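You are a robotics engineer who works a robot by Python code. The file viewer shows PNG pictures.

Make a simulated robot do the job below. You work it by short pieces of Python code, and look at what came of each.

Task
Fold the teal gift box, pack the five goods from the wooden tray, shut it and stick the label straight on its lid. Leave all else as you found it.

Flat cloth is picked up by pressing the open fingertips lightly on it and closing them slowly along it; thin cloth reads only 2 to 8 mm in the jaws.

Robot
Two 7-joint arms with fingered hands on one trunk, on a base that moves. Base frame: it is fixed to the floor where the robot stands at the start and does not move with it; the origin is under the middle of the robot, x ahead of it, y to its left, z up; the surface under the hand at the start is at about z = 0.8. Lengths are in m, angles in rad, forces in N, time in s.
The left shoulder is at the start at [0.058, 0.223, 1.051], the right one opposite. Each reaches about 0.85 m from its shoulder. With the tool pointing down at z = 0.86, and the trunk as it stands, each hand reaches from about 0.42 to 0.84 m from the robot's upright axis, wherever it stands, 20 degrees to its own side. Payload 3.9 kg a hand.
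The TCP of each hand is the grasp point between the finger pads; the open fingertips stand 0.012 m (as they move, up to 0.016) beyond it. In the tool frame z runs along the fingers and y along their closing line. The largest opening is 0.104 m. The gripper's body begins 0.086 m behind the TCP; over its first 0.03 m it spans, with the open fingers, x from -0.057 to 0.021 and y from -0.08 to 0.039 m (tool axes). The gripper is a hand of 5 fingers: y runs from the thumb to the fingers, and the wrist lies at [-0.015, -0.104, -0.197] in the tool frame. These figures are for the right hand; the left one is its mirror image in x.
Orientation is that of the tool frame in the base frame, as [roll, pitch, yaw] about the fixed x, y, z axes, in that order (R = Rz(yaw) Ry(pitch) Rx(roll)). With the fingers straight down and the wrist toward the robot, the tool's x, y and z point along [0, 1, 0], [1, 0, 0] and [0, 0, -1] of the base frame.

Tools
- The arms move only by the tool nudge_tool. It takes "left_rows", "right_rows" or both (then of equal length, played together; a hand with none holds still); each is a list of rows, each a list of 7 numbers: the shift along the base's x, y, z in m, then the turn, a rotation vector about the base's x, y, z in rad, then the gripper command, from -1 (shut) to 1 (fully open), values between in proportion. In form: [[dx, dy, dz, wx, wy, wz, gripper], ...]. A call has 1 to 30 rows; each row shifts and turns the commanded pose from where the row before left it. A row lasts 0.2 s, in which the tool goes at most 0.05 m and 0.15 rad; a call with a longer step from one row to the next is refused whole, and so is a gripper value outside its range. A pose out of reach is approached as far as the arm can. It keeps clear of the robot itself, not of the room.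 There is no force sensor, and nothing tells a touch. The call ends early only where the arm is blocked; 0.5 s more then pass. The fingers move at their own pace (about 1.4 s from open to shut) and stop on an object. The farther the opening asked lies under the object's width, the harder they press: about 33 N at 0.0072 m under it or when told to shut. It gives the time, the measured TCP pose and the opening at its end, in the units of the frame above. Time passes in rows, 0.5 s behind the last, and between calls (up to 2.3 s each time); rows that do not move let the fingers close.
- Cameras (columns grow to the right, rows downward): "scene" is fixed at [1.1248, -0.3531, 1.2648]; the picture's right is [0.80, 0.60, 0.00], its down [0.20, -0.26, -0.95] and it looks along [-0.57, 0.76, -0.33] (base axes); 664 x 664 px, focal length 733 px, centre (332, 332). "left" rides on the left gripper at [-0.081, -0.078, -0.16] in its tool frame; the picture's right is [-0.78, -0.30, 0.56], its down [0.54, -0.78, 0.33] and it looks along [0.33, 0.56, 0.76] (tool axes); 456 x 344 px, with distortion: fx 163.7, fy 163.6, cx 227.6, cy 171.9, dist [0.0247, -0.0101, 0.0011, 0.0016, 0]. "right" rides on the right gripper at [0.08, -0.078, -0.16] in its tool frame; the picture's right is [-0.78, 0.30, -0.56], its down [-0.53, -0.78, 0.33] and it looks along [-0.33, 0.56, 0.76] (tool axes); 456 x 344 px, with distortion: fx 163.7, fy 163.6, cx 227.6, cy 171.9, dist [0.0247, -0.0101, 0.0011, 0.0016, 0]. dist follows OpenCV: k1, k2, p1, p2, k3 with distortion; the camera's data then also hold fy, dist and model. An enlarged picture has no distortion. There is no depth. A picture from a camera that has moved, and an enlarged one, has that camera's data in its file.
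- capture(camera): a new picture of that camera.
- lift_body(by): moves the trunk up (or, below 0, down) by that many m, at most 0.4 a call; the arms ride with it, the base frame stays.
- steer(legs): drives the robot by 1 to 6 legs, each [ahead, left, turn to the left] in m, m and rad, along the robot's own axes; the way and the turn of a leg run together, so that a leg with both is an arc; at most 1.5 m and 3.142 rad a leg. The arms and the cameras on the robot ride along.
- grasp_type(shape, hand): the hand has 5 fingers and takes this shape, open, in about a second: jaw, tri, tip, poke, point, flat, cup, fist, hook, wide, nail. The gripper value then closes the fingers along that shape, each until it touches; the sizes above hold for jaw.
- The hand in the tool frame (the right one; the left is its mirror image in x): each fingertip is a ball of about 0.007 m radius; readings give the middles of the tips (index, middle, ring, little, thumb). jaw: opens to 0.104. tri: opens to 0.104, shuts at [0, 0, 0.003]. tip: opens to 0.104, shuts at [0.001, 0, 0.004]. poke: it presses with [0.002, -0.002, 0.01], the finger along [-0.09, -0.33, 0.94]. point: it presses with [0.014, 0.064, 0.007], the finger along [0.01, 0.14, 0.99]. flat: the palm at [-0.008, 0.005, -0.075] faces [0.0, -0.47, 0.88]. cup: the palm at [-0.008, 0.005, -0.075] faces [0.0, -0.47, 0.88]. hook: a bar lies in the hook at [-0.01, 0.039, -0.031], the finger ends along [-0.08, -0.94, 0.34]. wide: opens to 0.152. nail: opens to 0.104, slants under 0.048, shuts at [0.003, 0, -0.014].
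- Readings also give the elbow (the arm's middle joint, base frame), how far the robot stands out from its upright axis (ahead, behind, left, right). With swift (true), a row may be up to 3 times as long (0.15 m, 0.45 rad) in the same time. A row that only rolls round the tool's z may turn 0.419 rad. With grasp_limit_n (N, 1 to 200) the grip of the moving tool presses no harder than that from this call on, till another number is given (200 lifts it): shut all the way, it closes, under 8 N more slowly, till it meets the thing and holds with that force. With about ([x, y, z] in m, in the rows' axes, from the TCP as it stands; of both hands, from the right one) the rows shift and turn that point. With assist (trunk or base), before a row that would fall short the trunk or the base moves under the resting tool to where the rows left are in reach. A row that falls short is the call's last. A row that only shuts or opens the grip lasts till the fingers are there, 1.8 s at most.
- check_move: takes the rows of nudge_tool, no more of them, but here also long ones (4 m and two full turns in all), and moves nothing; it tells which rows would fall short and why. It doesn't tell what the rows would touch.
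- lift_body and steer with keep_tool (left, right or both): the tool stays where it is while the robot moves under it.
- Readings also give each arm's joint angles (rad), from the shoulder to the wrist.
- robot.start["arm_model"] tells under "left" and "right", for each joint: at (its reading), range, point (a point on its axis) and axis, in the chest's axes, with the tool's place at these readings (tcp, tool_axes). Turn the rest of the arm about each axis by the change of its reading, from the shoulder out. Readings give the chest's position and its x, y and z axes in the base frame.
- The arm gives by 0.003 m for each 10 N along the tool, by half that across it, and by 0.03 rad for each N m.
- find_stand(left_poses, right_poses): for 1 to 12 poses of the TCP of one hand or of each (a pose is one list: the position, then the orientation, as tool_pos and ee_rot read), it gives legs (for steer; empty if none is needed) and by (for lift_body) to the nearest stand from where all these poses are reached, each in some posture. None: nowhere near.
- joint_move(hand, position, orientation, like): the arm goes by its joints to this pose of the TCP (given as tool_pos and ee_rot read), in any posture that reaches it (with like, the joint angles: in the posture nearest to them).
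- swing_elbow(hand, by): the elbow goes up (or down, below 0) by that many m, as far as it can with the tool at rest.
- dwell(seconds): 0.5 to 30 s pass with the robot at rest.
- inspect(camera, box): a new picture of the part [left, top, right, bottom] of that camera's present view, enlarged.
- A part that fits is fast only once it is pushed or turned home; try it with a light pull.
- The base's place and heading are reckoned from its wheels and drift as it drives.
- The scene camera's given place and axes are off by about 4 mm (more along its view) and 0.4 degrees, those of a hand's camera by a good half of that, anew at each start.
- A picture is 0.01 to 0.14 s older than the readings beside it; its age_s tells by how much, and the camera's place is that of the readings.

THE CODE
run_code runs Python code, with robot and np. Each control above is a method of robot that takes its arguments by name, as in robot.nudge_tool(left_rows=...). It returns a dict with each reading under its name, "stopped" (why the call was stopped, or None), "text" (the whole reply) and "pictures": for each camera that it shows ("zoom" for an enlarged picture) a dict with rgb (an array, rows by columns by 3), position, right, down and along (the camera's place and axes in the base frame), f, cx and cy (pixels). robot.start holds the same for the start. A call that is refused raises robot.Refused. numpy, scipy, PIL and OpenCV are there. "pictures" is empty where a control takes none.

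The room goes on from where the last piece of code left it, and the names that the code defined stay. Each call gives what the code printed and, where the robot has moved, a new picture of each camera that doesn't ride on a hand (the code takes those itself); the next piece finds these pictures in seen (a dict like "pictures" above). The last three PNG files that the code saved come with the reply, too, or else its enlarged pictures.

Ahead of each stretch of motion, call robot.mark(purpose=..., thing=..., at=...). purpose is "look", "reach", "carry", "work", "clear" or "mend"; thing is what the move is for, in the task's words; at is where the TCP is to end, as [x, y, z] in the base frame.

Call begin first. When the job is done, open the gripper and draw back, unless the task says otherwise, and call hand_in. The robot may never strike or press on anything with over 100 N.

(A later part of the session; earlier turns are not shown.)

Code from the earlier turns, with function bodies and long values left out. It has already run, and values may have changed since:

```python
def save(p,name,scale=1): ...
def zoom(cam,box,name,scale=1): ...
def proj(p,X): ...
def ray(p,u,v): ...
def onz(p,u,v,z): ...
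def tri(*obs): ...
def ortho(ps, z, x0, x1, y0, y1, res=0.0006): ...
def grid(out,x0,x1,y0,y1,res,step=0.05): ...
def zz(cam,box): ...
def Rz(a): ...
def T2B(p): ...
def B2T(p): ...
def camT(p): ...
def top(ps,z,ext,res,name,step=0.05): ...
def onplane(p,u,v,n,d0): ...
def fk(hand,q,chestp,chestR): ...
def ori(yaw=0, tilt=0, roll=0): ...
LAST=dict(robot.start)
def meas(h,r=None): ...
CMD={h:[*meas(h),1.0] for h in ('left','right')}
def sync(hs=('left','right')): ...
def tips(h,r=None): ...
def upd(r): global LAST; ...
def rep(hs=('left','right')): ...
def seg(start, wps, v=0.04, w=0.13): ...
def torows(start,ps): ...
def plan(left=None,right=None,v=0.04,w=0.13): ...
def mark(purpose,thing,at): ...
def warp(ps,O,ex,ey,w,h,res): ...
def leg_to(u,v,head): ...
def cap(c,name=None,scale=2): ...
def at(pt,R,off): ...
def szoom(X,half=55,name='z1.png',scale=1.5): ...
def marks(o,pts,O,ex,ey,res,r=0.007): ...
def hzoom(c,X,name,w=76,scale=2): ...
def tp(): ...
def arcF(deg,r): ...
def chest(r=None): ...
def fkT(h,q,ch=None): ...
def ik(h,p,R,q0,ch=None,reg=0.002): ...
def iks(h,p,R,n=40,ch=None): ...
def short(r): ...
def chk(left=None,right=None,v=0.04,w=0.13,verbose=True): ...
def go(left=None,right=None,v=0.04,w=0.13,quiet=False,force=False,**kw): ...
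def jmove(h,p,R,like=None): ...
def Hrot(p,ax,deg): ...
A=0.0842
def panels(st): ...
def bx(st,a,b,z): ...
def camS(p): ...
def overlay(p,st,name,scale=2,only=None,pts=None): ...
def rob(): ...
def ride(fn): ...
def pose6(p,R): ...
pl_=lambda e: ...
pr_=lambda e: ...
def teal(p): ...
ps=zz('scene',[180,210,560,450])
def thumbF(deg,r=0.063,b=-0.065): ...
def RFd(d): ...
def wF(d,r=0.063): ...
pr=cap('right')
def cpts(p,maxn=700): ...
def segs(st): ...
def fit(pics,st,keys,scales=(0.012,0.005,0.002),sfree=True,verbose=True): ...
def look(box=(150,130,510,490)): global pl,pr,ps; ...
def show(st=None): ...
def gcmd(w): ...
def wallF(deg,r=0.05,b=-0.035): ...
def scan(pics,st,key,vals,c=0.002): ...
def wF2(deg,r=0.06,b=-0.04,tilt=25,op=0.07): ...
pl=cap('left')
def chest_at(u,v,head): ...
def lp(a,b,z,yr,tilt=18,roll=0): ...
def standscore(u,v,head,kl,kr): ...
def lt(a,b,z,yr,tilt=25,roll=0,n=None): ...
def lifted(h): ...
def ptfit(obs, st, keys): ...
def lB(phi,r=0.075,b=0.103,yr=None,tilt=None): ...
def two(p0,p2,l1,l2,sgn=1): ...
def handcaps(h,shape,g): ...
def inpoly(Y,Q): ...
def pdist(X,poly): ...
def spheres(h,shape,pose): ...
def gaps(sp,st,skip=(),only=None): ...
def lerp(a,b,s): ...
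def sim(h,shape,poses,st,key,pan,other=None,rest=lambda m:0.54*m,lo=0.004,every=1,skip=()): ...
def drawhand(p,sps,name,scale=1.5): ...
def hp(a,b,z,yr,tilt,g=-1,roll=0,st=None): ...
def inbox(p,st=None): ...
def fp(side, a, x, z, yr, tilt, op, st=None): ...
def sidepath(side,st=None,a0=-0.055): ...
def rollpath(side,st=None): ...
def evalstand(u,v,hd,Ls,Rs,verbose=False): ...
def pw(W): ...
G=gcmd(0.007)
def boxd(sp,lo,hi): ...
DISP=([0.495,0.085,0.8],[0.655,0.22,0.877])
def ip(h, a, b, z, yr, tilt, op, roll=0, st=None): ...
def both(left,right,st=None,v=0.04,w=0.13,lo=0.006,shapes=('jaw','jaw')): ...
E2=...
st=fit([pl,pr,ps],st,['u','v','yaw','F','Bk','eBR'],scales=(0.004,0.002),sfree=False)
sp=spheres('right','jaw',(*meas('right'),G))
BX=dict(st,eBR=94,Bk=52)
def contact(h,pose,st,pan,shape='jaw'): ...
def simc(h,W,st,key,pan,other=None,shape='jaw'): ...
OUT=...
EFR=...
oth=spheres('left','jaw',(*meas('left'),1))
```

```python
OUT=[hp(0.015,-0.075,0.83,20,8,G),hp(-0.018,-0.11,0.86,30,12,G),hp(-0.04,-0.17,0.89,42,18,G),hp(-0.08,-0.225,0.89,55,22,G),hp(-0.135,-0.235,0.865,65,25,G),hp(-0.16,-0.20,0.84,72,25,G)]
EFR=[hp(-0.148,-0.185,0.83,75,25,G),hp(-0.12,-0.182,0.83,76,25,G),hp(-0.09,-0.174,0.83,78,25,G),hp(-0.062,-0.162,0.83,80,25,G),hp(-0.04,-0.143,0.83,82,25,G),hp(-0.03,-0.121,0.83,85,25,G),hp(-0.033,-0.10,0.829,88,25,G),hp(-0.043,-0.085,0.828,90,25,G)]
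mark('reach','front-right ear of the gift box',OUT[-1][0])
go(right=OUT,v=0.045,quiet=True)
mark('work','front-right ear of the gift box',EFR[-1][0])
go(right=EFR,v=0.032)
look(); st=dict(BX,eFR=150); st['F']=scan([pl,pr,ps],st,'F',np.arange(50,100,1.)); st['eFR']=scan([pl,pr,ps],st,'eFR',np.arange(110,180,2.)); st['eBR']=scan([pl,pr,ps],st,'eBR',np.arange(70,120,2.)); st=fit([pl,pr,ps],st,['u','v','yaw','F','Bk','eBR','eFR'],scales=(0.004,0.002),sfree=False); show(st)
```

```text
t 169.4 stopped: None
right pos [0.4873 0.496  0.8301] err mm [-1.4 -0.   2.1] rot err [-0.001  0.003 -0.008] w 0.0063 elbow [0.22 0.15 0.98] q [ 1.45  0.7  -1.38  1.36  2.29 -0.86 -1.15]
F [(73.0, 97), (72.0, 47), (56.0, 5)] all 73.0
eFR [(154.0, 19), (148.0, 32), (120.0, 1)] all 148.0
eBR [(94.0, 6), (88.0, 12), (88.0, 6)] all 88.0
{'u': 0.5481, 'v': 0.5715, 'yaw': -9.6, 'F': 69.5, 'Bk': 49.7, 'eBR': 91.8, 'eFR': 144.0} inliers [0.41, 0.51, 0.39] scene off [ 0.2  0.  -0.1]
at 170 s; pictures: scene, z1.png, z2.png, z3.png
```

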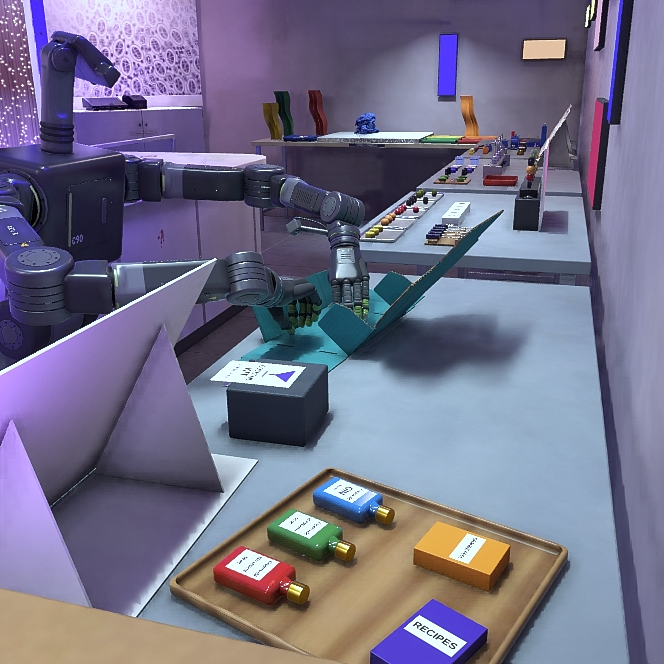

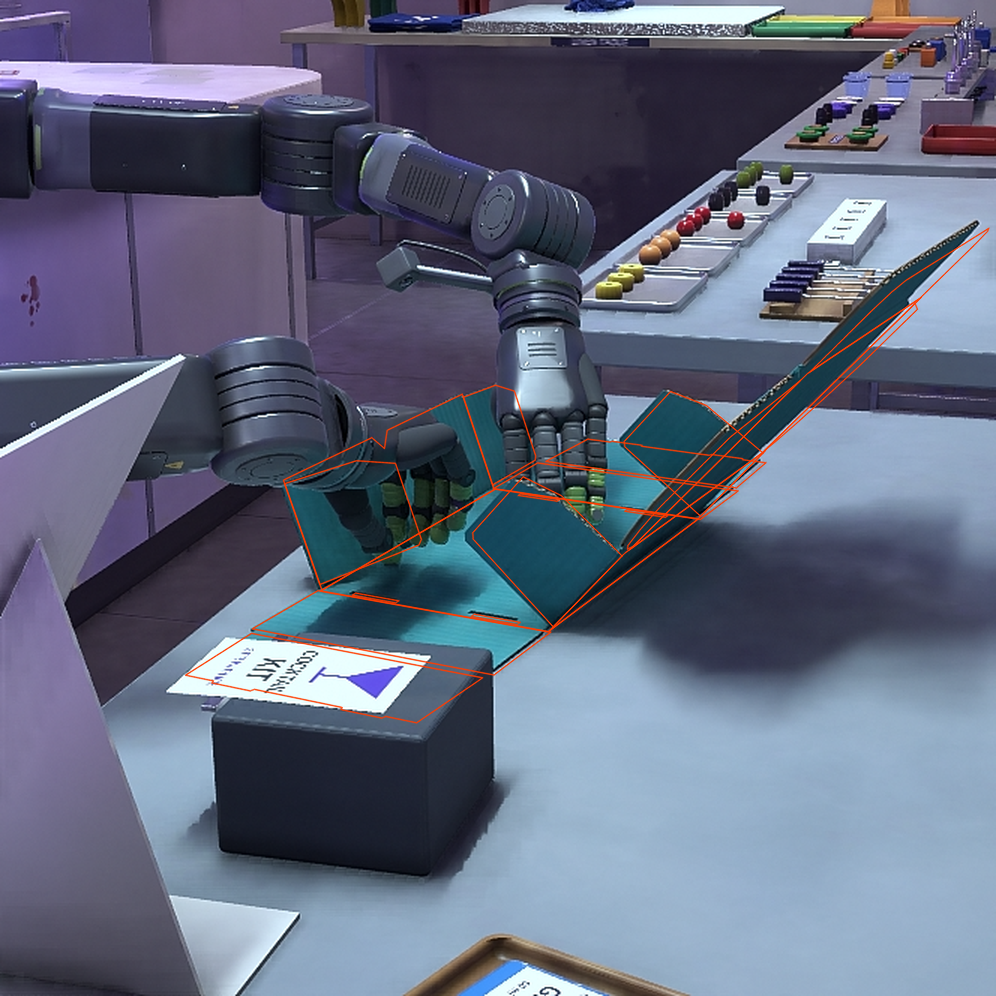

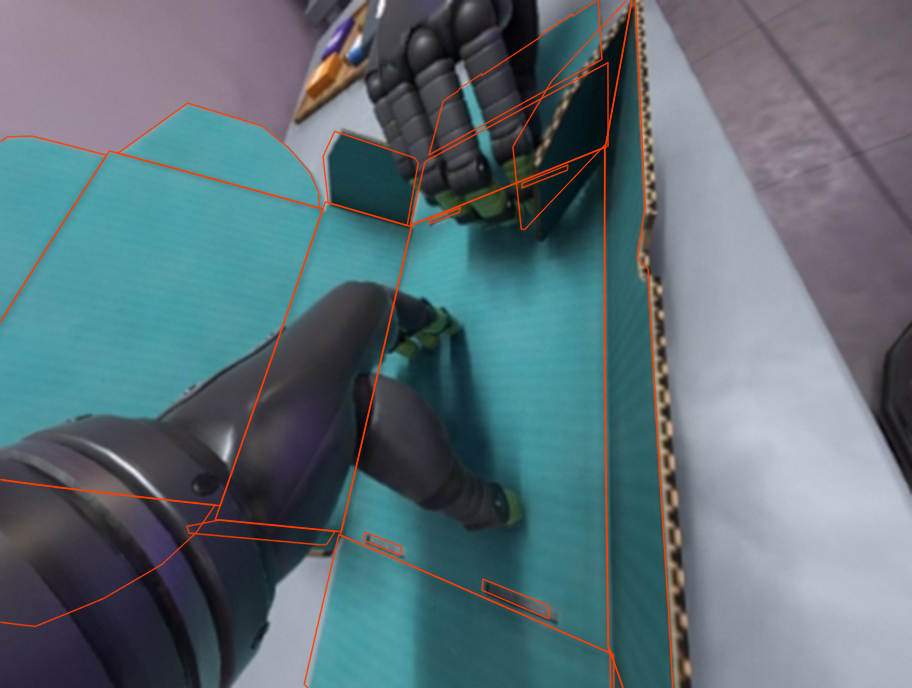

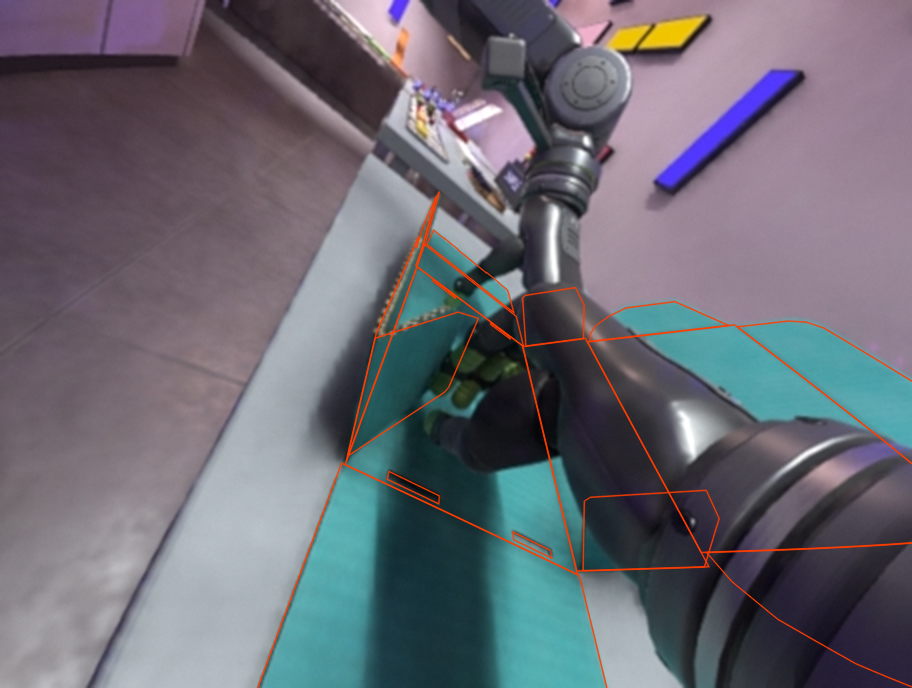

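```python
BX=dict(st,u=0.5448,v=0.573,yaw=-9.0,F=72,Bk=50,eBR=90,eFR=149)
FIN=[hp(-0.052,-0.079,0.826,90,25,G),hp(-0.06,-0.076,0.823,90,25,G)]
oth=spheres('left','jaw',(*meas('left'),1))
for F_ in (72,68): simc('right',[tuple(CMD['right'])]+FIN,dict(BX,F=F_,eFR=140),'eFR','earFR',oth)
def earp(bk,d,r,roll,g,st,tilt=10,up=0):
    k=np.radians(bk); return hp(A+(d+up)*np.cos(k)-r*np.sin(k),-0.1275,0.8018+(d+up)*np.sin(k)+r*np.cos(k),90,tilt,g,roll,st)
g3=gcmd(0.04)
TOE=[hp(-0.025,-0.078,0.835,90,22,G),hp(-0.005,-0.085,0.875,90,18,G),hp(0.03,-0.105,0.915,90,14,gcmd(0.025),5),hp(0.07,-0.1275,0.922,90,10,g3,12),earp(50,0.048,0.06,15,g3,BX)]
SV=dict(CMD); CMD['right']=list(FIN[-1]); both(None,TOE,dict(BX,eFR=92,F=75)); CMD.update(SV)
for bk,ro in ((50,15),(62,5),(74,-5),(86,-15)):
    sp=spheres('right','jaw',earp(bk,0.048,0.06,ro,gcmd(0.003),BX)); print(bk,{k:(round(v[0]*1000),str(v[1])) for k,v in gaps(sp,dict(BX,Bk=bk,eFR=92,F=75)).items() if v[0]<0.012}, round((np.linalg.norm(sp[1][:,None]-oth[1],axis=2)-sp[2][:,None]-oth[2]).min()*1000))
B2=dict(BX,u=0.485,v=0.575,yaw=-16,Bk=67,F=75,eFR=92)
hL2=hp(-0.01,0.06,0.8145,-60,0.5,1,st=B2); oth2=spheres('left','jaw',hL2)
s2=sim('right','jaw',sidepath('R',B2),B2,'SR',['outR','inR'],oth2)
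s3=sim('right','jaw',sidepath('R',B2)[-1:]+rollpath('R',B2),dict(B2,SR=90),'IR',['inR'],oth2)
evalstand(*rob(),[hL2],TOE+[earp(86,0.048,0.06,-15,-1,BX),earp(86,0.048,0.06,-15,-1,B2)])
evalstand(*rob(),None,sidepath('R',B2)+rollpath('R',B2),verbose=False)
```

```text
1 eFR 160 t0 2 {} ('t0', np.float64(0.067), np.float64(0.012)) 
2 eFR 168 t0 2 {'base': (4, 'tt')} ('t0', np.float64(0.066), np.float64(0.011)) 
1 eFR 158 t0 1 {} ('t0', np.float64(0.068), np.float64(0.009)) 
2 eFR 166 t0 1 {'base': (4, 'tt')} ('t0', np.float64(0.067), np.float64(0.01)) 
0 hands 36 {'r': {'earFR': (-11, 'thenar')}} 
1 hands 42 {'r': {'earFR': (-4, 'th')}} 
2 hands 50 {'r': {}} 
3 hands 66 {'r': {}} 
4 hands 82 {'r': {}} 
5 hands 96 {'r': {}} 
6 hands 109 {'r': {}} 
7 hands 99 {'r': {}} 
8 hands 89 {'r': {}} 
50 {'earBR': (-1, 'tt')} 102
62 {'earBR': (-1, 'tt')} 95
74 {'earBR': (-1, 'tt')} 90
86 {'earBR': (-1, 't3')} 84
0 SR 0 t0 10 {}
1 SR 0 f1 10 {}
2 SR 0 f1 1 {}
3 SR 10 f1 2 {}
4 SR 20 f1 4 {}
5 SR 30 f1 2 {}
6 SR 42 f1 4 {}
7 SR 52 f1 1 {}
8 SR 64 f1 5 {}
9 SR 74 f1 3 {}
10 SR 82 f1 1 {}
11 SR 92 t1 4 {}
0 IR 2 t1 1 {}
1 IR 16 t1 1 {}
2 IR 30 t1 0 {}
3 IR 46 t1 1 {}
4 IR 60 t1 0 {}
5 IR 76 t1 1 {}
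6 IR 90 t1 0 {}
7 IR 106 t1 1 {}
8 IR 120 t1 0 {}
9 IR 136 t1 1 {'outR': (2, 'tt')}
10 IR 150 t1 0 {'earFR': (4, 'tt'), 'outR': (-1, 'tt')}
11 IR 162 t1 0 {'earFR': (2, 'tt'), 'outR': (-3, 'tt')}
12 IR 172 t1 0 {'earFR': (1, 'tt'), 'outR': (-3, 'tt')}
(np.float64(-0.09236780616292982), np.float64(0.5686877160486654), np.float64(0.11081860909189455)) left err 0.000 q2 0.55..0.55 q4 1.34..1.34 q5 1.88..1.88 q6 -0.98..-0.98 q7 -0.66..-0.66 | right err 0.027 q2 0.13..0.86 q4 0.13..1.74 q5 1.59..1.91 q6 -1.63..-0.82 q7 -1.31..-0.56
(np.float64(-0.09236780616292982), np.float64(0.5686877160486654), np.float64(0.11081860909189455)) right err 0.000 q2 0.58..1.57 q4 1.62..2.03 q5 0.45..2.83 q6 -1.25..0.83 q7 -1.58..0.70
at 170 s; pictures: none, as the robot has not moved
```

```python
evalstand(*rob(),None,[earp(50,0.048,0.06,ro,-1,BX,up=u_) for ro in (0,-5,-10) for u_ in (0,0.04)]+[earp(86,0.048,0.06,-30,-1,BX),earp(86,0.048,0.06,-30,-1,B2)],verbose=True)
evalstand(*rob(),None,sidepath('R',B2)+rollpath('R',B2),verbose=True)
```

```text
right [ 1.62  0.27 -1.01  0.48  1.83 -1.44 -1.27] 0.0001 [0.29 0.27 1.02]
right [ 1.75  0.13 -0.98  0.13  1.79 -1.49 -1.42] 0.011 [0.29 0.32 1.07]
right [ 1.57  0.37 -1.04  0.72  1.82 -1.33 -1.2 ] 0.0 [0.28 0.24 1.01]
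right [ 1.73  0.17 -0.99  0.24  1.79 -1.45 -1.41] 0.0002 [0.29 0.3  1.06]
right [ 1.54  0.44 -1.06  0.88  1.8  -1.23 -1.16] 0.0 [0.27 0.22 1.  ]
right [ 1.64  0.32 -1.03  0.6   1.8  -1.32 -1.27] 0.0 [0.28 0.26 1.03]
right [ 1.47  0.75 -1.29  1.53  1.57 -0.71 -0.89] 0.0 [0.21 0.13 0.99]
right [ 1.62  0.92 -1.55  1.93  1.15 -0.61 -0.24] 0.0 [0.18 0.09 1.03]
(np.float64(-0.09236780616292982), np.float64(0.5686877160486654), np.float64(0.11081860909189455)) right err 0.011 q2 0.13..0.92 q4 0.13..1.93 q5 1.15..1.83 q6 -1.49..-0.61 q7 -1.42..-0.24
right [ 1.2   1.56 -1.9   1.9   0.68  0.78  0.35] 0.0 [-0.02  0.02  1.03]
right [ 1.12  1.45 -1.88  1.83  0.78  0.83  0.24] 0.0 [0.01 0.02 1.01]
right [ 1.1   1.4  -1.84  1.85  0.83  0.77  0.19] 0.0 [0.02 0.02 1.  ]
right [ 1.18  1.46 -1.85  1.93  0.81  0.71  0.24] 0.0 [0.01 0.02 1.02]
right [ 1.26  1.52 -1.84  1.99  0.72  0.63  0.36] 0.0 [-0.    0.02  1.03]
right [ 1.34  1.57 -1.77  2.03  0.45  0.55  0.7 ] 0.0 [-0.02  0.02  1.04]
right [ 0.15  0.58  0.36  2.    1.8  -1.25 -0.93] 0.0 [-0.02  0.16  0.78]
right [ 0.8   1.43 -0.87  1.92  2.83 -0.64 -1.58] 0.0001 [0.01 0.02 1.01]
right [ 0.5   0.88 -0.06  1.82  2.02 -1.14 -0.94] 0.0 [0.06 0.09 0.86]
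right [ 0.71  0.95 -0.33  1.76  2.14 -1.05 -0.99] 0.0 [0.08 0.08 0.89]
right [ 0.83  0.93 -0.46  1.71  2.15 -1.04 -0.99] 0.0 [0.11 0.09 0.9 ]
right [ 0.89  0.9  -0.52  1.72  2.12 -1.   -0.96] 0.0 [0.12 0.09 0.9 ]
right [ 0.95  0.89 -0.59  1.73  2.1  -0.97 -0.92] 0.0 [0.13 0.1  0.91]
right [ 1.02  0.89 -0.68  1.73  2.07 -0.94 -0.88] 0.0 [0.14 0.1  0.92]
right [ 1.13  0.88 -0.8   1.72  2.02 -0.92 -0.81] 0.0 [0.16 0.1  0.94]
right [ 1.21  0.86 -0.91  1.72  1.97 -0.91 -0.75] 0.0 [0.17 0.1  0.95]
right [ 1.3   0.84 -1.01  1.7   1.91 -0.92 -0.68] 0.0 [0.18 0.11 0.96]
right [ 1.37  0.81 -1.1   1.69  1.85 -0.95 -0.61] 0.0 [0.19 0.12 0.97]
right [ 1.46  0.78 -1.19  1.67  1.79 -1.01 -0.54] 0.0 [0.21 0.13 0.99]
right [ 1.51  0.74 -1.26  1.64  1.74 -1.06 -0.48] 0.0 [0.22 0.14 1.  ]
right [ 1.54  0.71 -1.3   1.63  1.71 -1.09 -0.46] 0.0 [0.22 0.14 1.  ]
right [ 1.54  0.71 -1.33  1.62  1.69 -1.1  -0.45] 0.0 [0.22 0.15 1.  ]
right [ 1.53  0.72 -1.33  1.63  1.69 -1.09 -0.46] 0.0 [0.22 0.14 1.  ]
right [ 1.52  0.73 -1.34  1.63  1.69 -1.08 -0.47] 0.0 [0.22 0.14 1.  ]
(np.float64(-0.09236780616292982), np.float64(0.5686877160486654), np.float64(0.11081860909189455)) right err 0.000 q2 0.58..1.57 q4 1.62..2.03 q5 0.45..2.83 q6 -1.25..0.83 q7 -1.58..0.70
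at 170 s; pictures: none, as the robot has not moved
```

```python
def track(h,W,q0,ch=None,verbose=True,reg=0.002):
    q=np.array(q0,float); Q=[]
    for w_ in W:
        for _ in range(2): q,e=ik(h,w_[0],w_[1],q,ch,reg)
        Q.append(q)
        if verbose: print(q.round(2),round(e,4),'elbow',fkT(h,q,ch)[2][3].round(2))
    return np.array(Q)
SP=sidepath('R',B2)
print('backward from a low elbow'); track('right',SP[::-1],[0.89,0.9,-0.52,1.72,2.12,-1.,-0.96])
APP=[earp(70,0.048,0.06,-17,g3,B2,up=0.05),hp(0.0,-0.2,0.92,85,20,0,-10,B2),hp(-0.04,-0.28,0.88,75,32,0.4,0,B2),hp(-0.07,-0.34,0.82,68,44,0.6,0,B2)]
print('forward from the present posture'); 
Wd=seg(earp(86,0.048,0.06,-30,-1,B2),APP+SP,0.03,0.1)
Q=track('right',Wd,[1.62,0.92,-1.55,1.93,1.15,-0.61,-0.24],verbose=False); print(Q[::2].round(2))
```

```text
backward from a low elbow
[ 0.89  0.9  -0.52  1.72  2.12 -1.   -0.96] 0.0 elbow [0.12 0.09 0.9 ]
[ 0.84  0.94 -0.48  1.71  2.17 -1.03 -1.  ] 0.0 elbow [0.11 0.08 0.91]
[ 0.75  1.01 -0.42  1.76  2.21 -1.   -1.04] 0.0 elbow [0.08 0.07 0.91]
[ 0.58  1.1  -0.32  1.82  2.27 -0.93 -1.1 ] 0.0 elbow [0.05 0.05 0.92]
[ 0.28  1.16 -0.12  1.92  2.32 -0.81 -1.17] 0.0 elbow [0.   0.04 0.92]
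[-0.03  1.1   0.11  2.    2.31 -0.74 -1.24] 0.0 elbow [-0.04  0.05  0.9 ]
[-0.21  0.97  0.21  2.03  2.29 -0.7  -1.33] 0.0 elbow [-0.08  0.07  0.87]
[-0.24  0.84  0.21  1.99  2.28 -0.7  -1.45] 0.0 elbow [-0.1   0.1   0.84]
[-0.23  0.76  0.18  1.93  2.28 -0.74 -1.54] 0.0 elbow [-0.11  0.12  0.83]
[-0.22  0.71  0.16  1.85  2.28 -0.79 -1.62] 0.0 elbow [-0.11  0.13  0.81]
[-0.27  0.71  0.23  1.83  2.32 -0.86 -1.64] 0.0 elbow [-0.12  0.13  0.82]
[-0.35  0.78  0.33  1.9   2.33 -0.84 -1.57] 0.0 elbow [-0.13  0.11  0.84]
forward from the present posture
[[ 1.66  0.9  -1.51  1.84  1.4  -0.67 -0.41]
 [ 1.7   0.82 -1.41  1.61  1.74 -0.86 -0.64]
 [ 1.65  0.99 -1.37  1.77  1.82 -0.8  -0.62]
 [ 1.59  1.16 -1.33  1.89  1.94 -0.74 -0.66]
 [ 1.45  1.33 -1.3   1.96  2.18 -0.63 -0.87]
 [ 1.29  1.49 -1.3   1.98  2.56 -0.56 -1.23]
 [-0.39  1.32  0.3   1.99  2.66 -0.59 -1.52]
 [-0.45  1.1   0.31  1.95  2.64 -0.67 -1.67]
 [-0.43  0.95  0.24  1.9   2.62 -0.72 -1.79]
 [-0.31  0.88  0.12  1.83  2.59 -0.74 -1.85]
 [-0.27  0.93  0.08  1.93  2.57 -0.61 -1.76]
 [-0.29  1.09  0.13  2.01  2.59 -0.57 -1.64]
 [-0.19  1.23  0.08  2.02  2.62 -0.59 -1.54]
 [ 0.14  1.29 -0.14  1.96  2.55 -0.67 -1.39]
 [ 0.49  1.2  -0.34  1.88  2.4  -0.81 -1.21]
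 [ 0.71  1.1  -0.45  1.79  2.3  -0.93 -1.11]
 [ 0.88  0.98 -0.55  1.71  2.22 -0.99 -1.04]]
at 170 s; pictures: none, as the robot has not moved
```

```python
FIN=[hp(-0.057,-0.077,0.824,90,25,G)+(1,)]
TOE=[hp(-0.025,-0.08,0.832,90,22,G)+(2,),hp(-0.002,-0.087,0.872,90,16,G)+(2,),hp(0.03,-0.105,0.912,90,10,gcmd(0.025),-5),hp(0.062,-0.1275,0.917,90,8,g3,-8),earp(50,0.048,0.06,-8,g3,BX,tilt=8)]
sp=spheres('right','jaw',TOE[-1]); print({k:(round(v[0]*1000),str(v[1])) for k,v in gaps(sp,dict(BX,eFR=92,F=75)).items() if v[0]<0.02})
evalstand(*rob(),None,TOE)
mark('work','front-right ear of the gift box',FIN[-1][0])
go(right=FIN,quiet=True)
mark('reach','rear-right ear of the gift box',TOE[-1][0])
go(right=TOE,v=0.04)
look(); st=dict(BX,eFR=92,F=75); st['F']=scan([pl,pr,ps],st,'F',np.arange(50,100,1.)); st['eFR']=scan([pl,pr,ps],st,'eFR',np.arange(60,130,2.)); st=fit([pl,pr,ps],st,['u','v','yaw','F','Bk','eBR','eFR'],scales=(0.004,0.002),sfree=False); show(st)
```

```text
{'earBR': (18, 'tt')}
(np.float64(-0.09236780616292982), np.float64(0.5686877160486654), np.float64(0.11081860909189455)) right err 0.000 q2 0.41..0.54 q4 0.81..1.25 q5 1.79..1.91 q6 -1.32..-1.10 q7 -1.16..-0.95
t 174.3 stopped: None
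right pos [0.591  0.4364 0.8767] err mm [-2.1  0.1 -0.4] rot err [-0.001 -0.002 -0.004] w 0.0382 elbow [0.27 0.22 1.05] q [ 1.73  0.47 -1.5   0.85  2.17 -1.13 -1.21]
F [(72.0, 192), (75.0, 50), (75.0, 10)] all 72.0
eFR [(94.0, 18), (84.0, 35), (84.0, 6)] all 86.0
{'u': 0.5454, 'v': 0.5727, 'yaw': -9.1, 'F': 71.9, 'Bk': 49.7, 'eBR': 94.7, 'eFR': 86.2} inliers [0.46, 0.45, 0.34] scene off [ 0.1  0.  -0. ]
at 175 s; pictures: scene, z1.png, z2.png, z3.png
```

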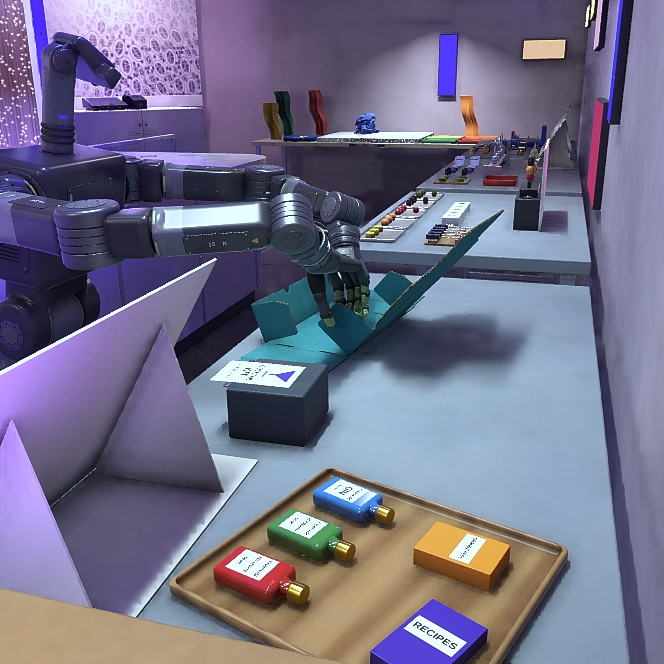

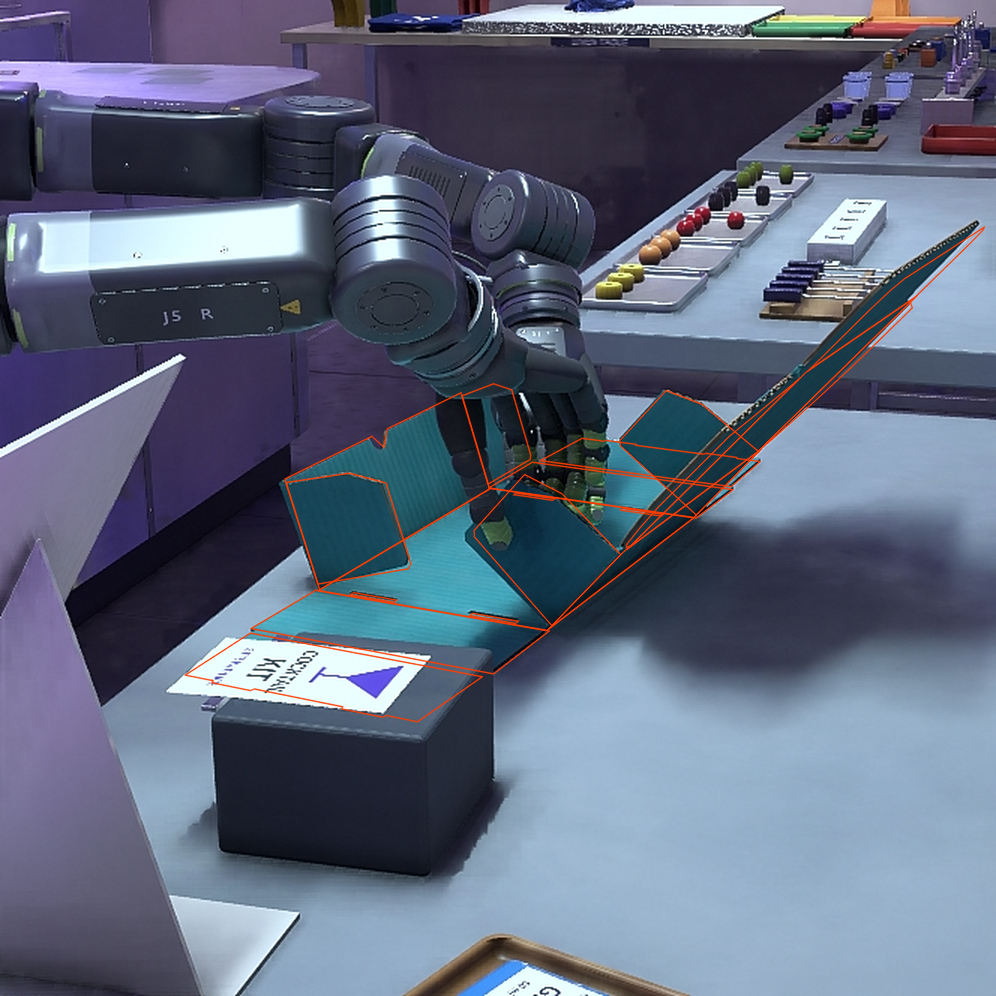

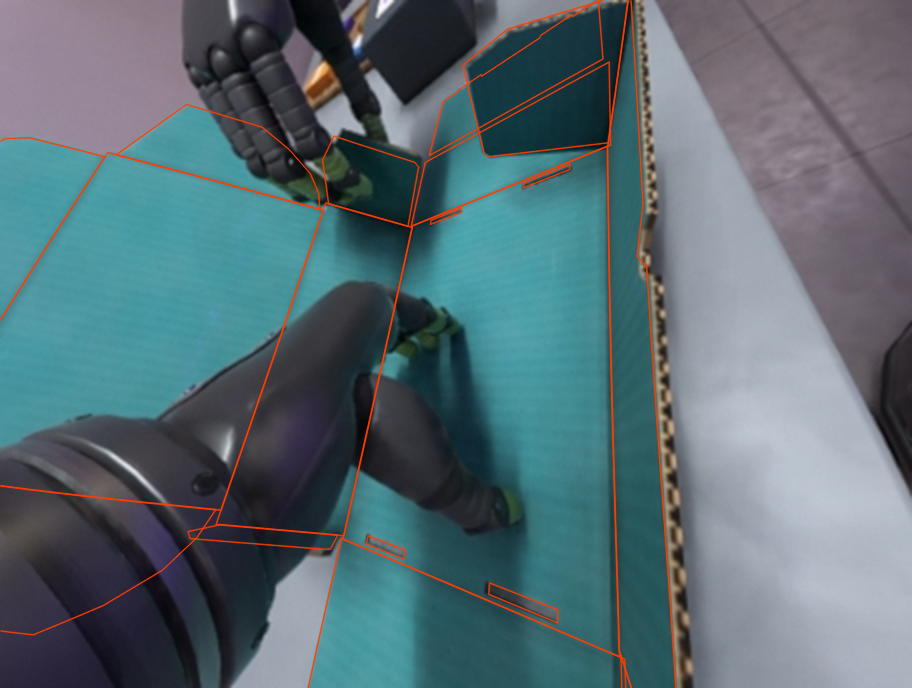

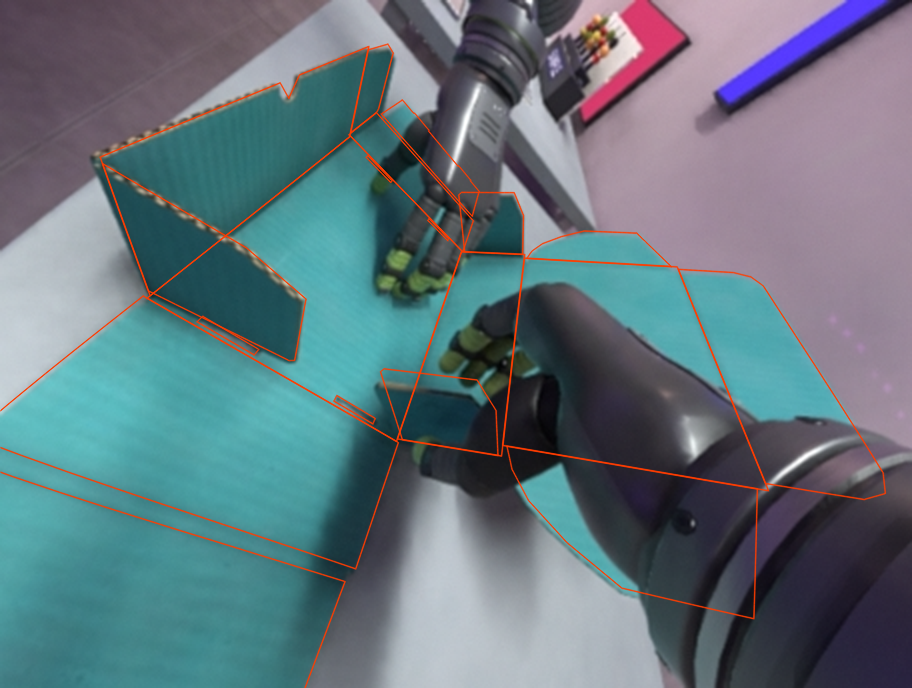

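```python
BX=dict(st,eBR=90,Bk=50.2)
mark('work','back wall of the gift box, by its rear-right ear',earp(85,0.048,0.06,-32,-1,BX,tilt=8)[0])
go(right=[(None,None,-1,1)],grasp_limit_n=14)
go(right=[earp(bk,0.048,0.06,ro,-1,BX,tilt=8) for bk,ro in ((59,-14),(68,-20),(77,-26),(85,-32))])
look(); st=dict(BX); st['Bk']=scan([pl,pr,ps],st,'Bk',np.arange(50,100,1.)); st=fit([pl,pr,ps],st,['u','v','yaw','F','Bk','eBR','eFR'],scales=(0.004,0.002),sfree=False); show(st)
```

```text
t 177.1 stopped: None
right pos [0.5907 0.4363 0.8769] err mm [-2.4  0.  -0.2] rot err [-0.002 -0.002 -0.   ] w 0.001 elbow [0.27 0.22 1.05] q [ 1.73  0.47 -1.5   0.85  2.17 -1.13 -1.21]
t 178.7 stopped: None
right pos [0.5528 0.4436 0.8552] err mm [-0.7  1.3  0.4] rot err [ 0.002 -0.013 -0.   ] w 0.0001 elbow [0.21 0.13 1.05] q [ 1.74  0.78 -1.69  1.57  1.67 -0.51 -0.84]
Bk [(83.0, 44), (81.0, 31), (82.0, 134)] all 82.0
{'u': 0.5452, 'v': 0.5719, 'yaw': -9.6, 'F': 71.2, 'Bk': 82.0, 'eBR': 88.5, 'eFR': 84.8} inliers [0.47, 0.44, 0.55] scene off [ 0.3  0.  -0.1]
at 179 s; pictures: scene, z1.png, z2.png, z3.png
```

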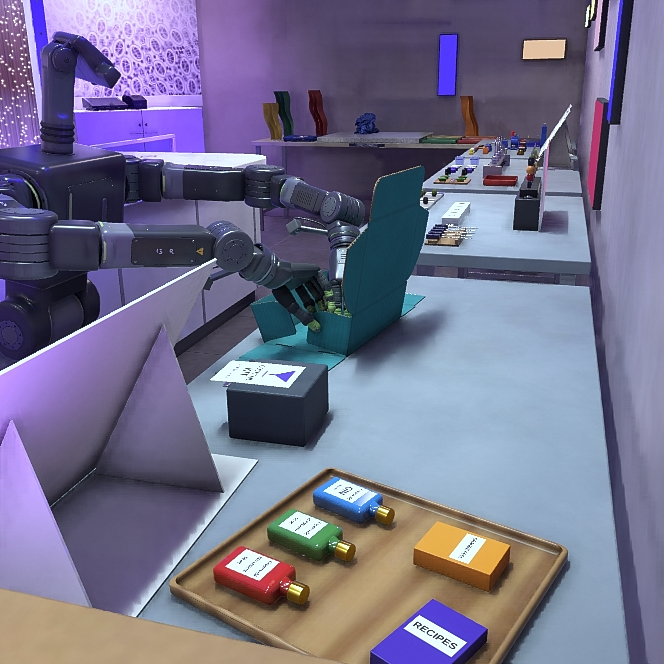

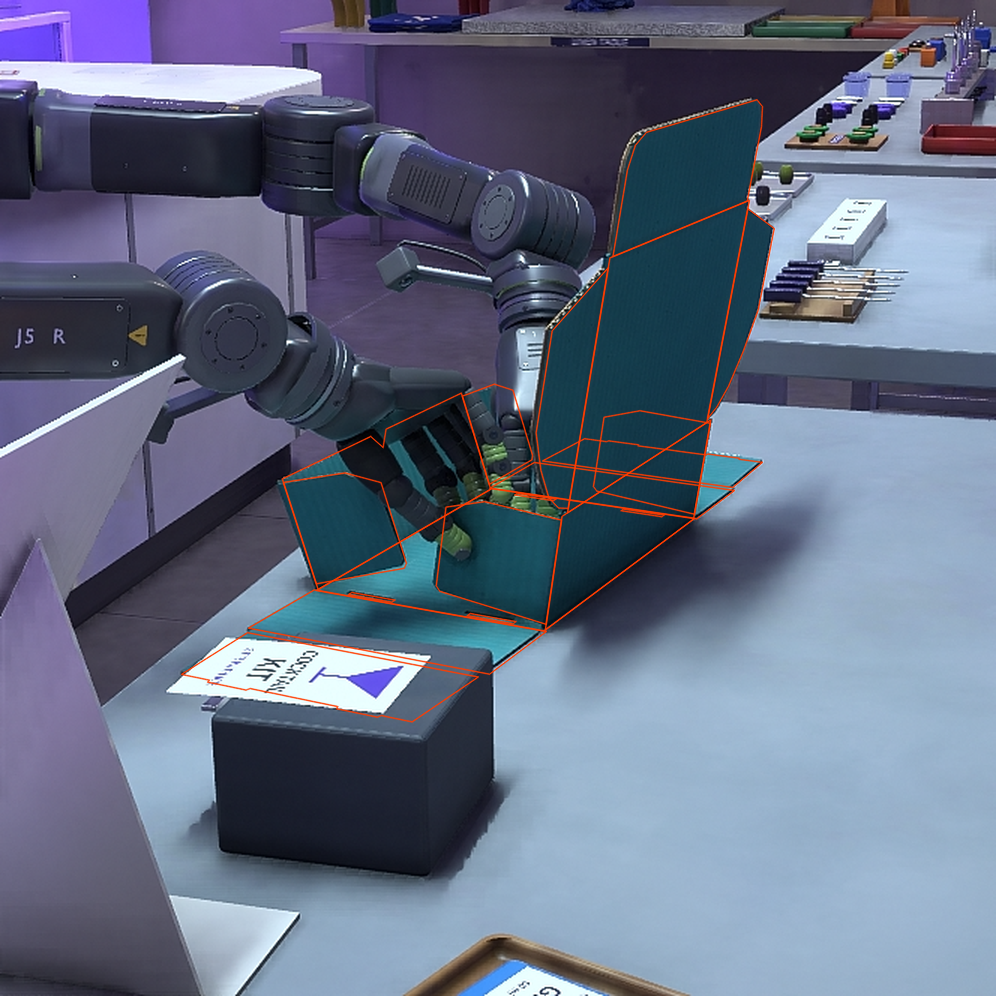

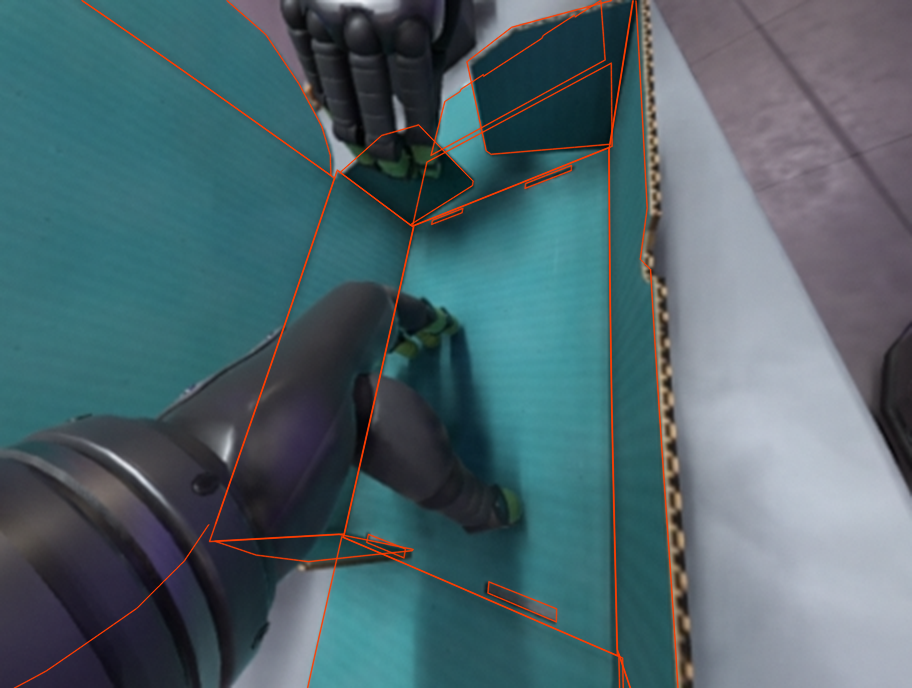

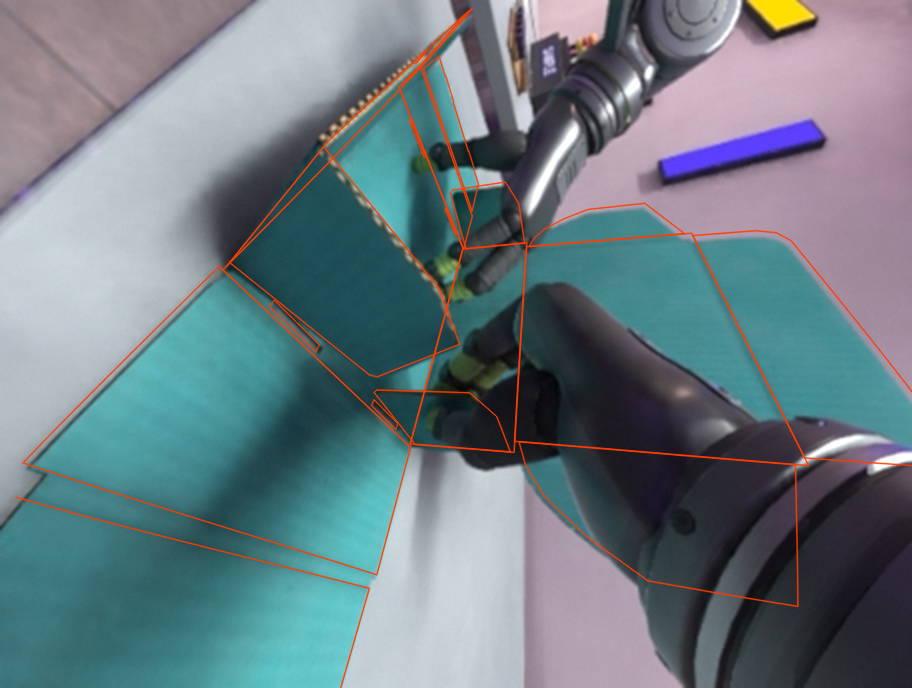

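```python
BX=dict(st,u=0.5448,v=0.573,yaw=-9.0,F=72,eFR=86,eBR=90)
B2=dict(BX,u=0.478,v=0.578,yaw=-17)
hv=hp(-0.01,0.045,0.819,-60,0.5,1)
Lp=[hv+(1,),hp(-0.015,0.06,0.819,-60,0.5,1,st=B2)+(4,)]
Rp=[(None,None,None,1),earp(88,0.048,0.06,-33,-1,B2,tilt=8)+(4,)]
track('right',[Rp[1]],LAST['right_joint angles'])
mark('carry','gift box, to the table edge',Rp[1][0])
go(Lp,Rp)
look(); st=dict(B2,Bk=85); st=fit([pl,pr,ps],st,['u','v','yaw','F','Bk'],scales=(0.012,0.006,0.003),sfree=False); show(st)
```

```text
[ 1.58  0.92 -1.51  2.    0.97 -0.69 -0.12] 0.0 elbow [0.18 0.1  1.02]
t 181.2 stopped: None
left pos [0.4836 0.6402 0.8185] err mm [ 2.4  0.4 -0.5] rot err [-0.001  0.005 -0.008] w 0.1037 elbow [0.25 0.95 1.04] q [ 1.68  0.57 -1.59  1.39  1.92 -0.97 -0.67]
right pos [0.4652 0.4498 0.8507] err mm [-0.3  1.3 -1.2] rot err [ 0.006 -0.002 -0.005] w 0.0001 elbow [0.18 0.1  1.05] q [ 1.72  0.92 -1.69  2.02  0.92 -0.61  0.  ]
{'u': 0.4938, 'v': 0.5665, 'yaw': -25.3, 'F': 72.4, 'Bk': 87.0} inliers [0.47, 0.54, 0.58] scene off [ 0.2 -0.  -0.2]
at 181 s; pictures: scene, z1.png, z2.png, z3.png
```

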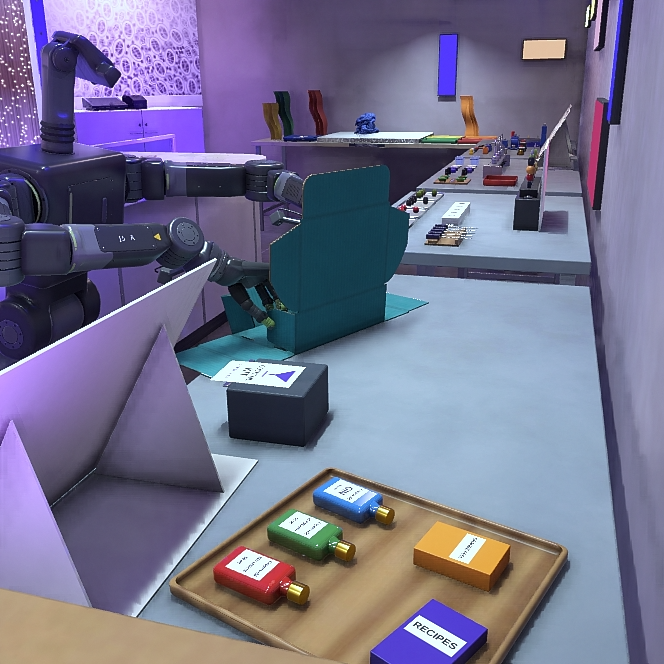

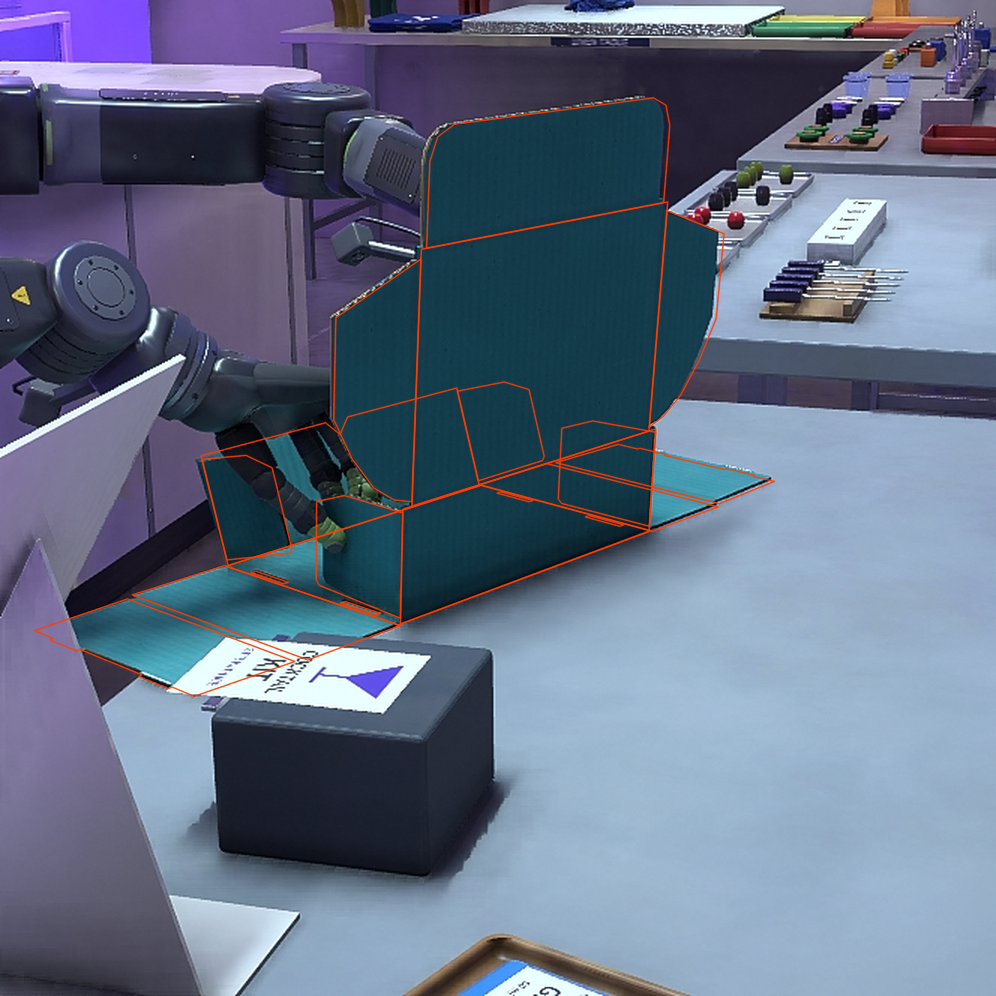

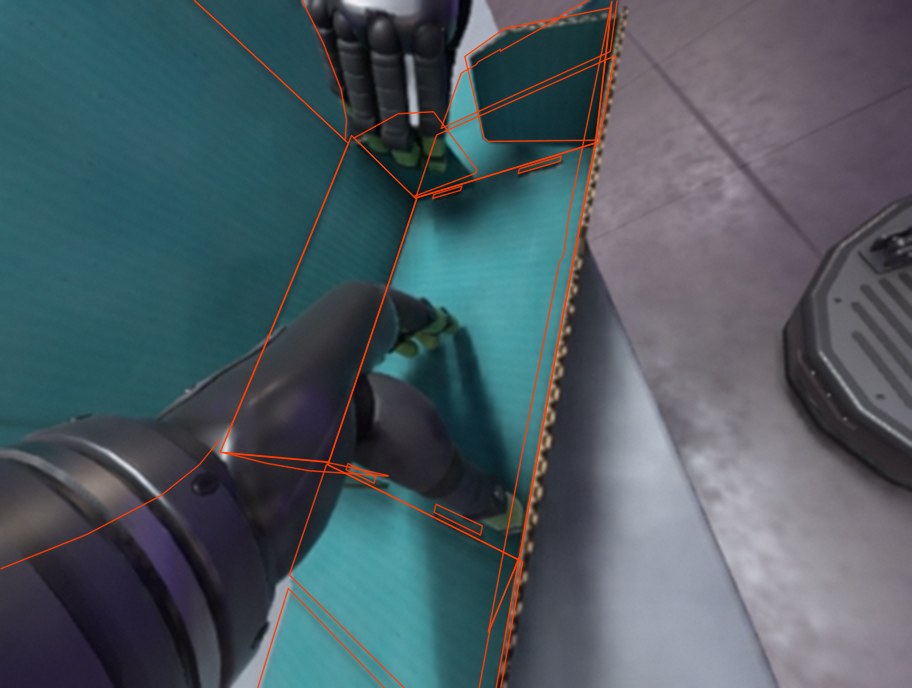

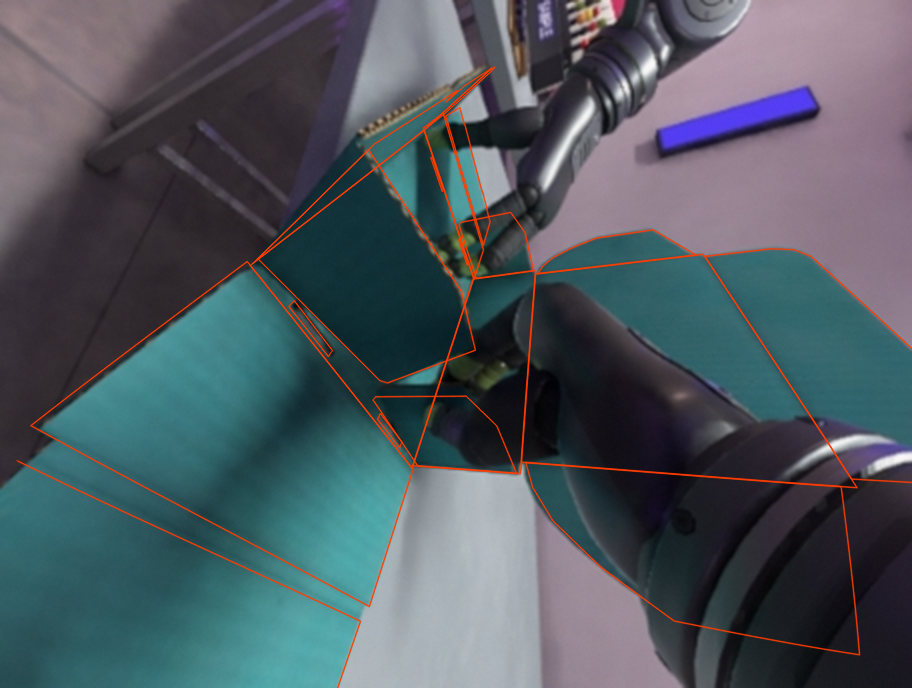

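```python
BX=dict(st,eBR=90)
print(inbox(meas('right')[0]), inbox(earp(87,0.048,0.06,-33,-1,BX,tilt=8)[0]))
holdL=hp(-0.017,0.055,0.805,-55,0.5,1)
print({k:(round(v[0]*1000),str(v[1])) for k,v in gaps(spheres('left','jaw',(holdL[0]+[0,0,0.0095],holdL[1],1)),BX).items() if v[0]<0.02})
mark('work','floor of the gift box (hold) and its back wall',holdL[0])
go(left=[hp(-0.017,0.055,0.818,-55,0.5,1)+(1,),holdL+(2,)],right=[(None,None,None,3)]+[earp(bk,0.048,0.06,ro,-1,BX,tilt=8) for bk,ro in ((82,-28),(76,-24),(71,-20))])
mark('clear','rear-right ear of the gift box',hp(-0.02,-0.22,0.93,75,10,1)[0])
W=[(None,None,gcmd(0.03),1),earp(71,0.048,0.06,-18,gcmd(0.045),BX,tilt=8,up=0.055),hp(0.0,-0.20,0.93,80,10,0.6,-8)]
both(None,W,dict(BX,Bk=70))
go(right=W)
look(); st=dict(BX); st['Bk']=scan([pl,pr,ps],st,'Bk',np.arange(45,100,1.)); st=fit([pl,pr,ps],st,['u','v','yaw','F','Bk','eBR','eFR'],scales=(0.004,0.002),sfree=False); show(st)
```

```text
[ 0.024  -0.1178  0.8507] [ 0.0268 -0.1275  0.8529]
{'base': (0, 'tt'), 'outL': (18, 'tt'), 'table': (3, 'tt')}
t 183.2 stopped: None
left pos [0.5022 0.6227 0.8129] err mm [ 0.2 -0.8  7.9] rot err [-0.022 -0.003 -0.01 ] w 0.0987 elbow [0.26 0.92 1.02] q [ 1.64  0.48 -1.54  1.22  1.96 -1.02 -0.81]
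right pos [0.4763 0.4352 0.8647] err mm [-2.   2.4 -2. ] rot err [0.001 0.003 0.004] w 0.0001 elbow [0.19 0.1  1.06] q [ 1.8   0.9  -1.69  1.87  1.33 -0.67 -0.12]
0 hands 98 {'r': {}} 
1 hands 108 {'r': {}} 
2 hands 119 {'r': {}} 
3 hands 131 {'r': {}} 
4 hands 146 {'r': {}} 
5 hands 164 {'r': {}} 
t 186.3 stopped: None
right pos [0.4078 0.3861 0.9307] err mm [-0.5  0.3  0.7] rot err [-0.002 -0.005 -0.005] w 0.0838 elbow [0.12 0.06 1.08] q [ 1.91  1.14 -1.6   2.05  1.57 -0.83 -0.03]
Bk [(59.0, 75), (59.0, 165), (60.0, 160)] all 60.0
{'u': 0.4952, 'v': 0.5676, 'yaw': -25.5, 'F': 68.9, 'Bk': 59.7, 'eBR': 87.3, 'eFR': 84.4} inliers [0.46, 0.62, 0.59] scene off [ 0.3  0.  -0.2]
at 187 s; pictures: scene, z1.png, z2.png, z3.png
```

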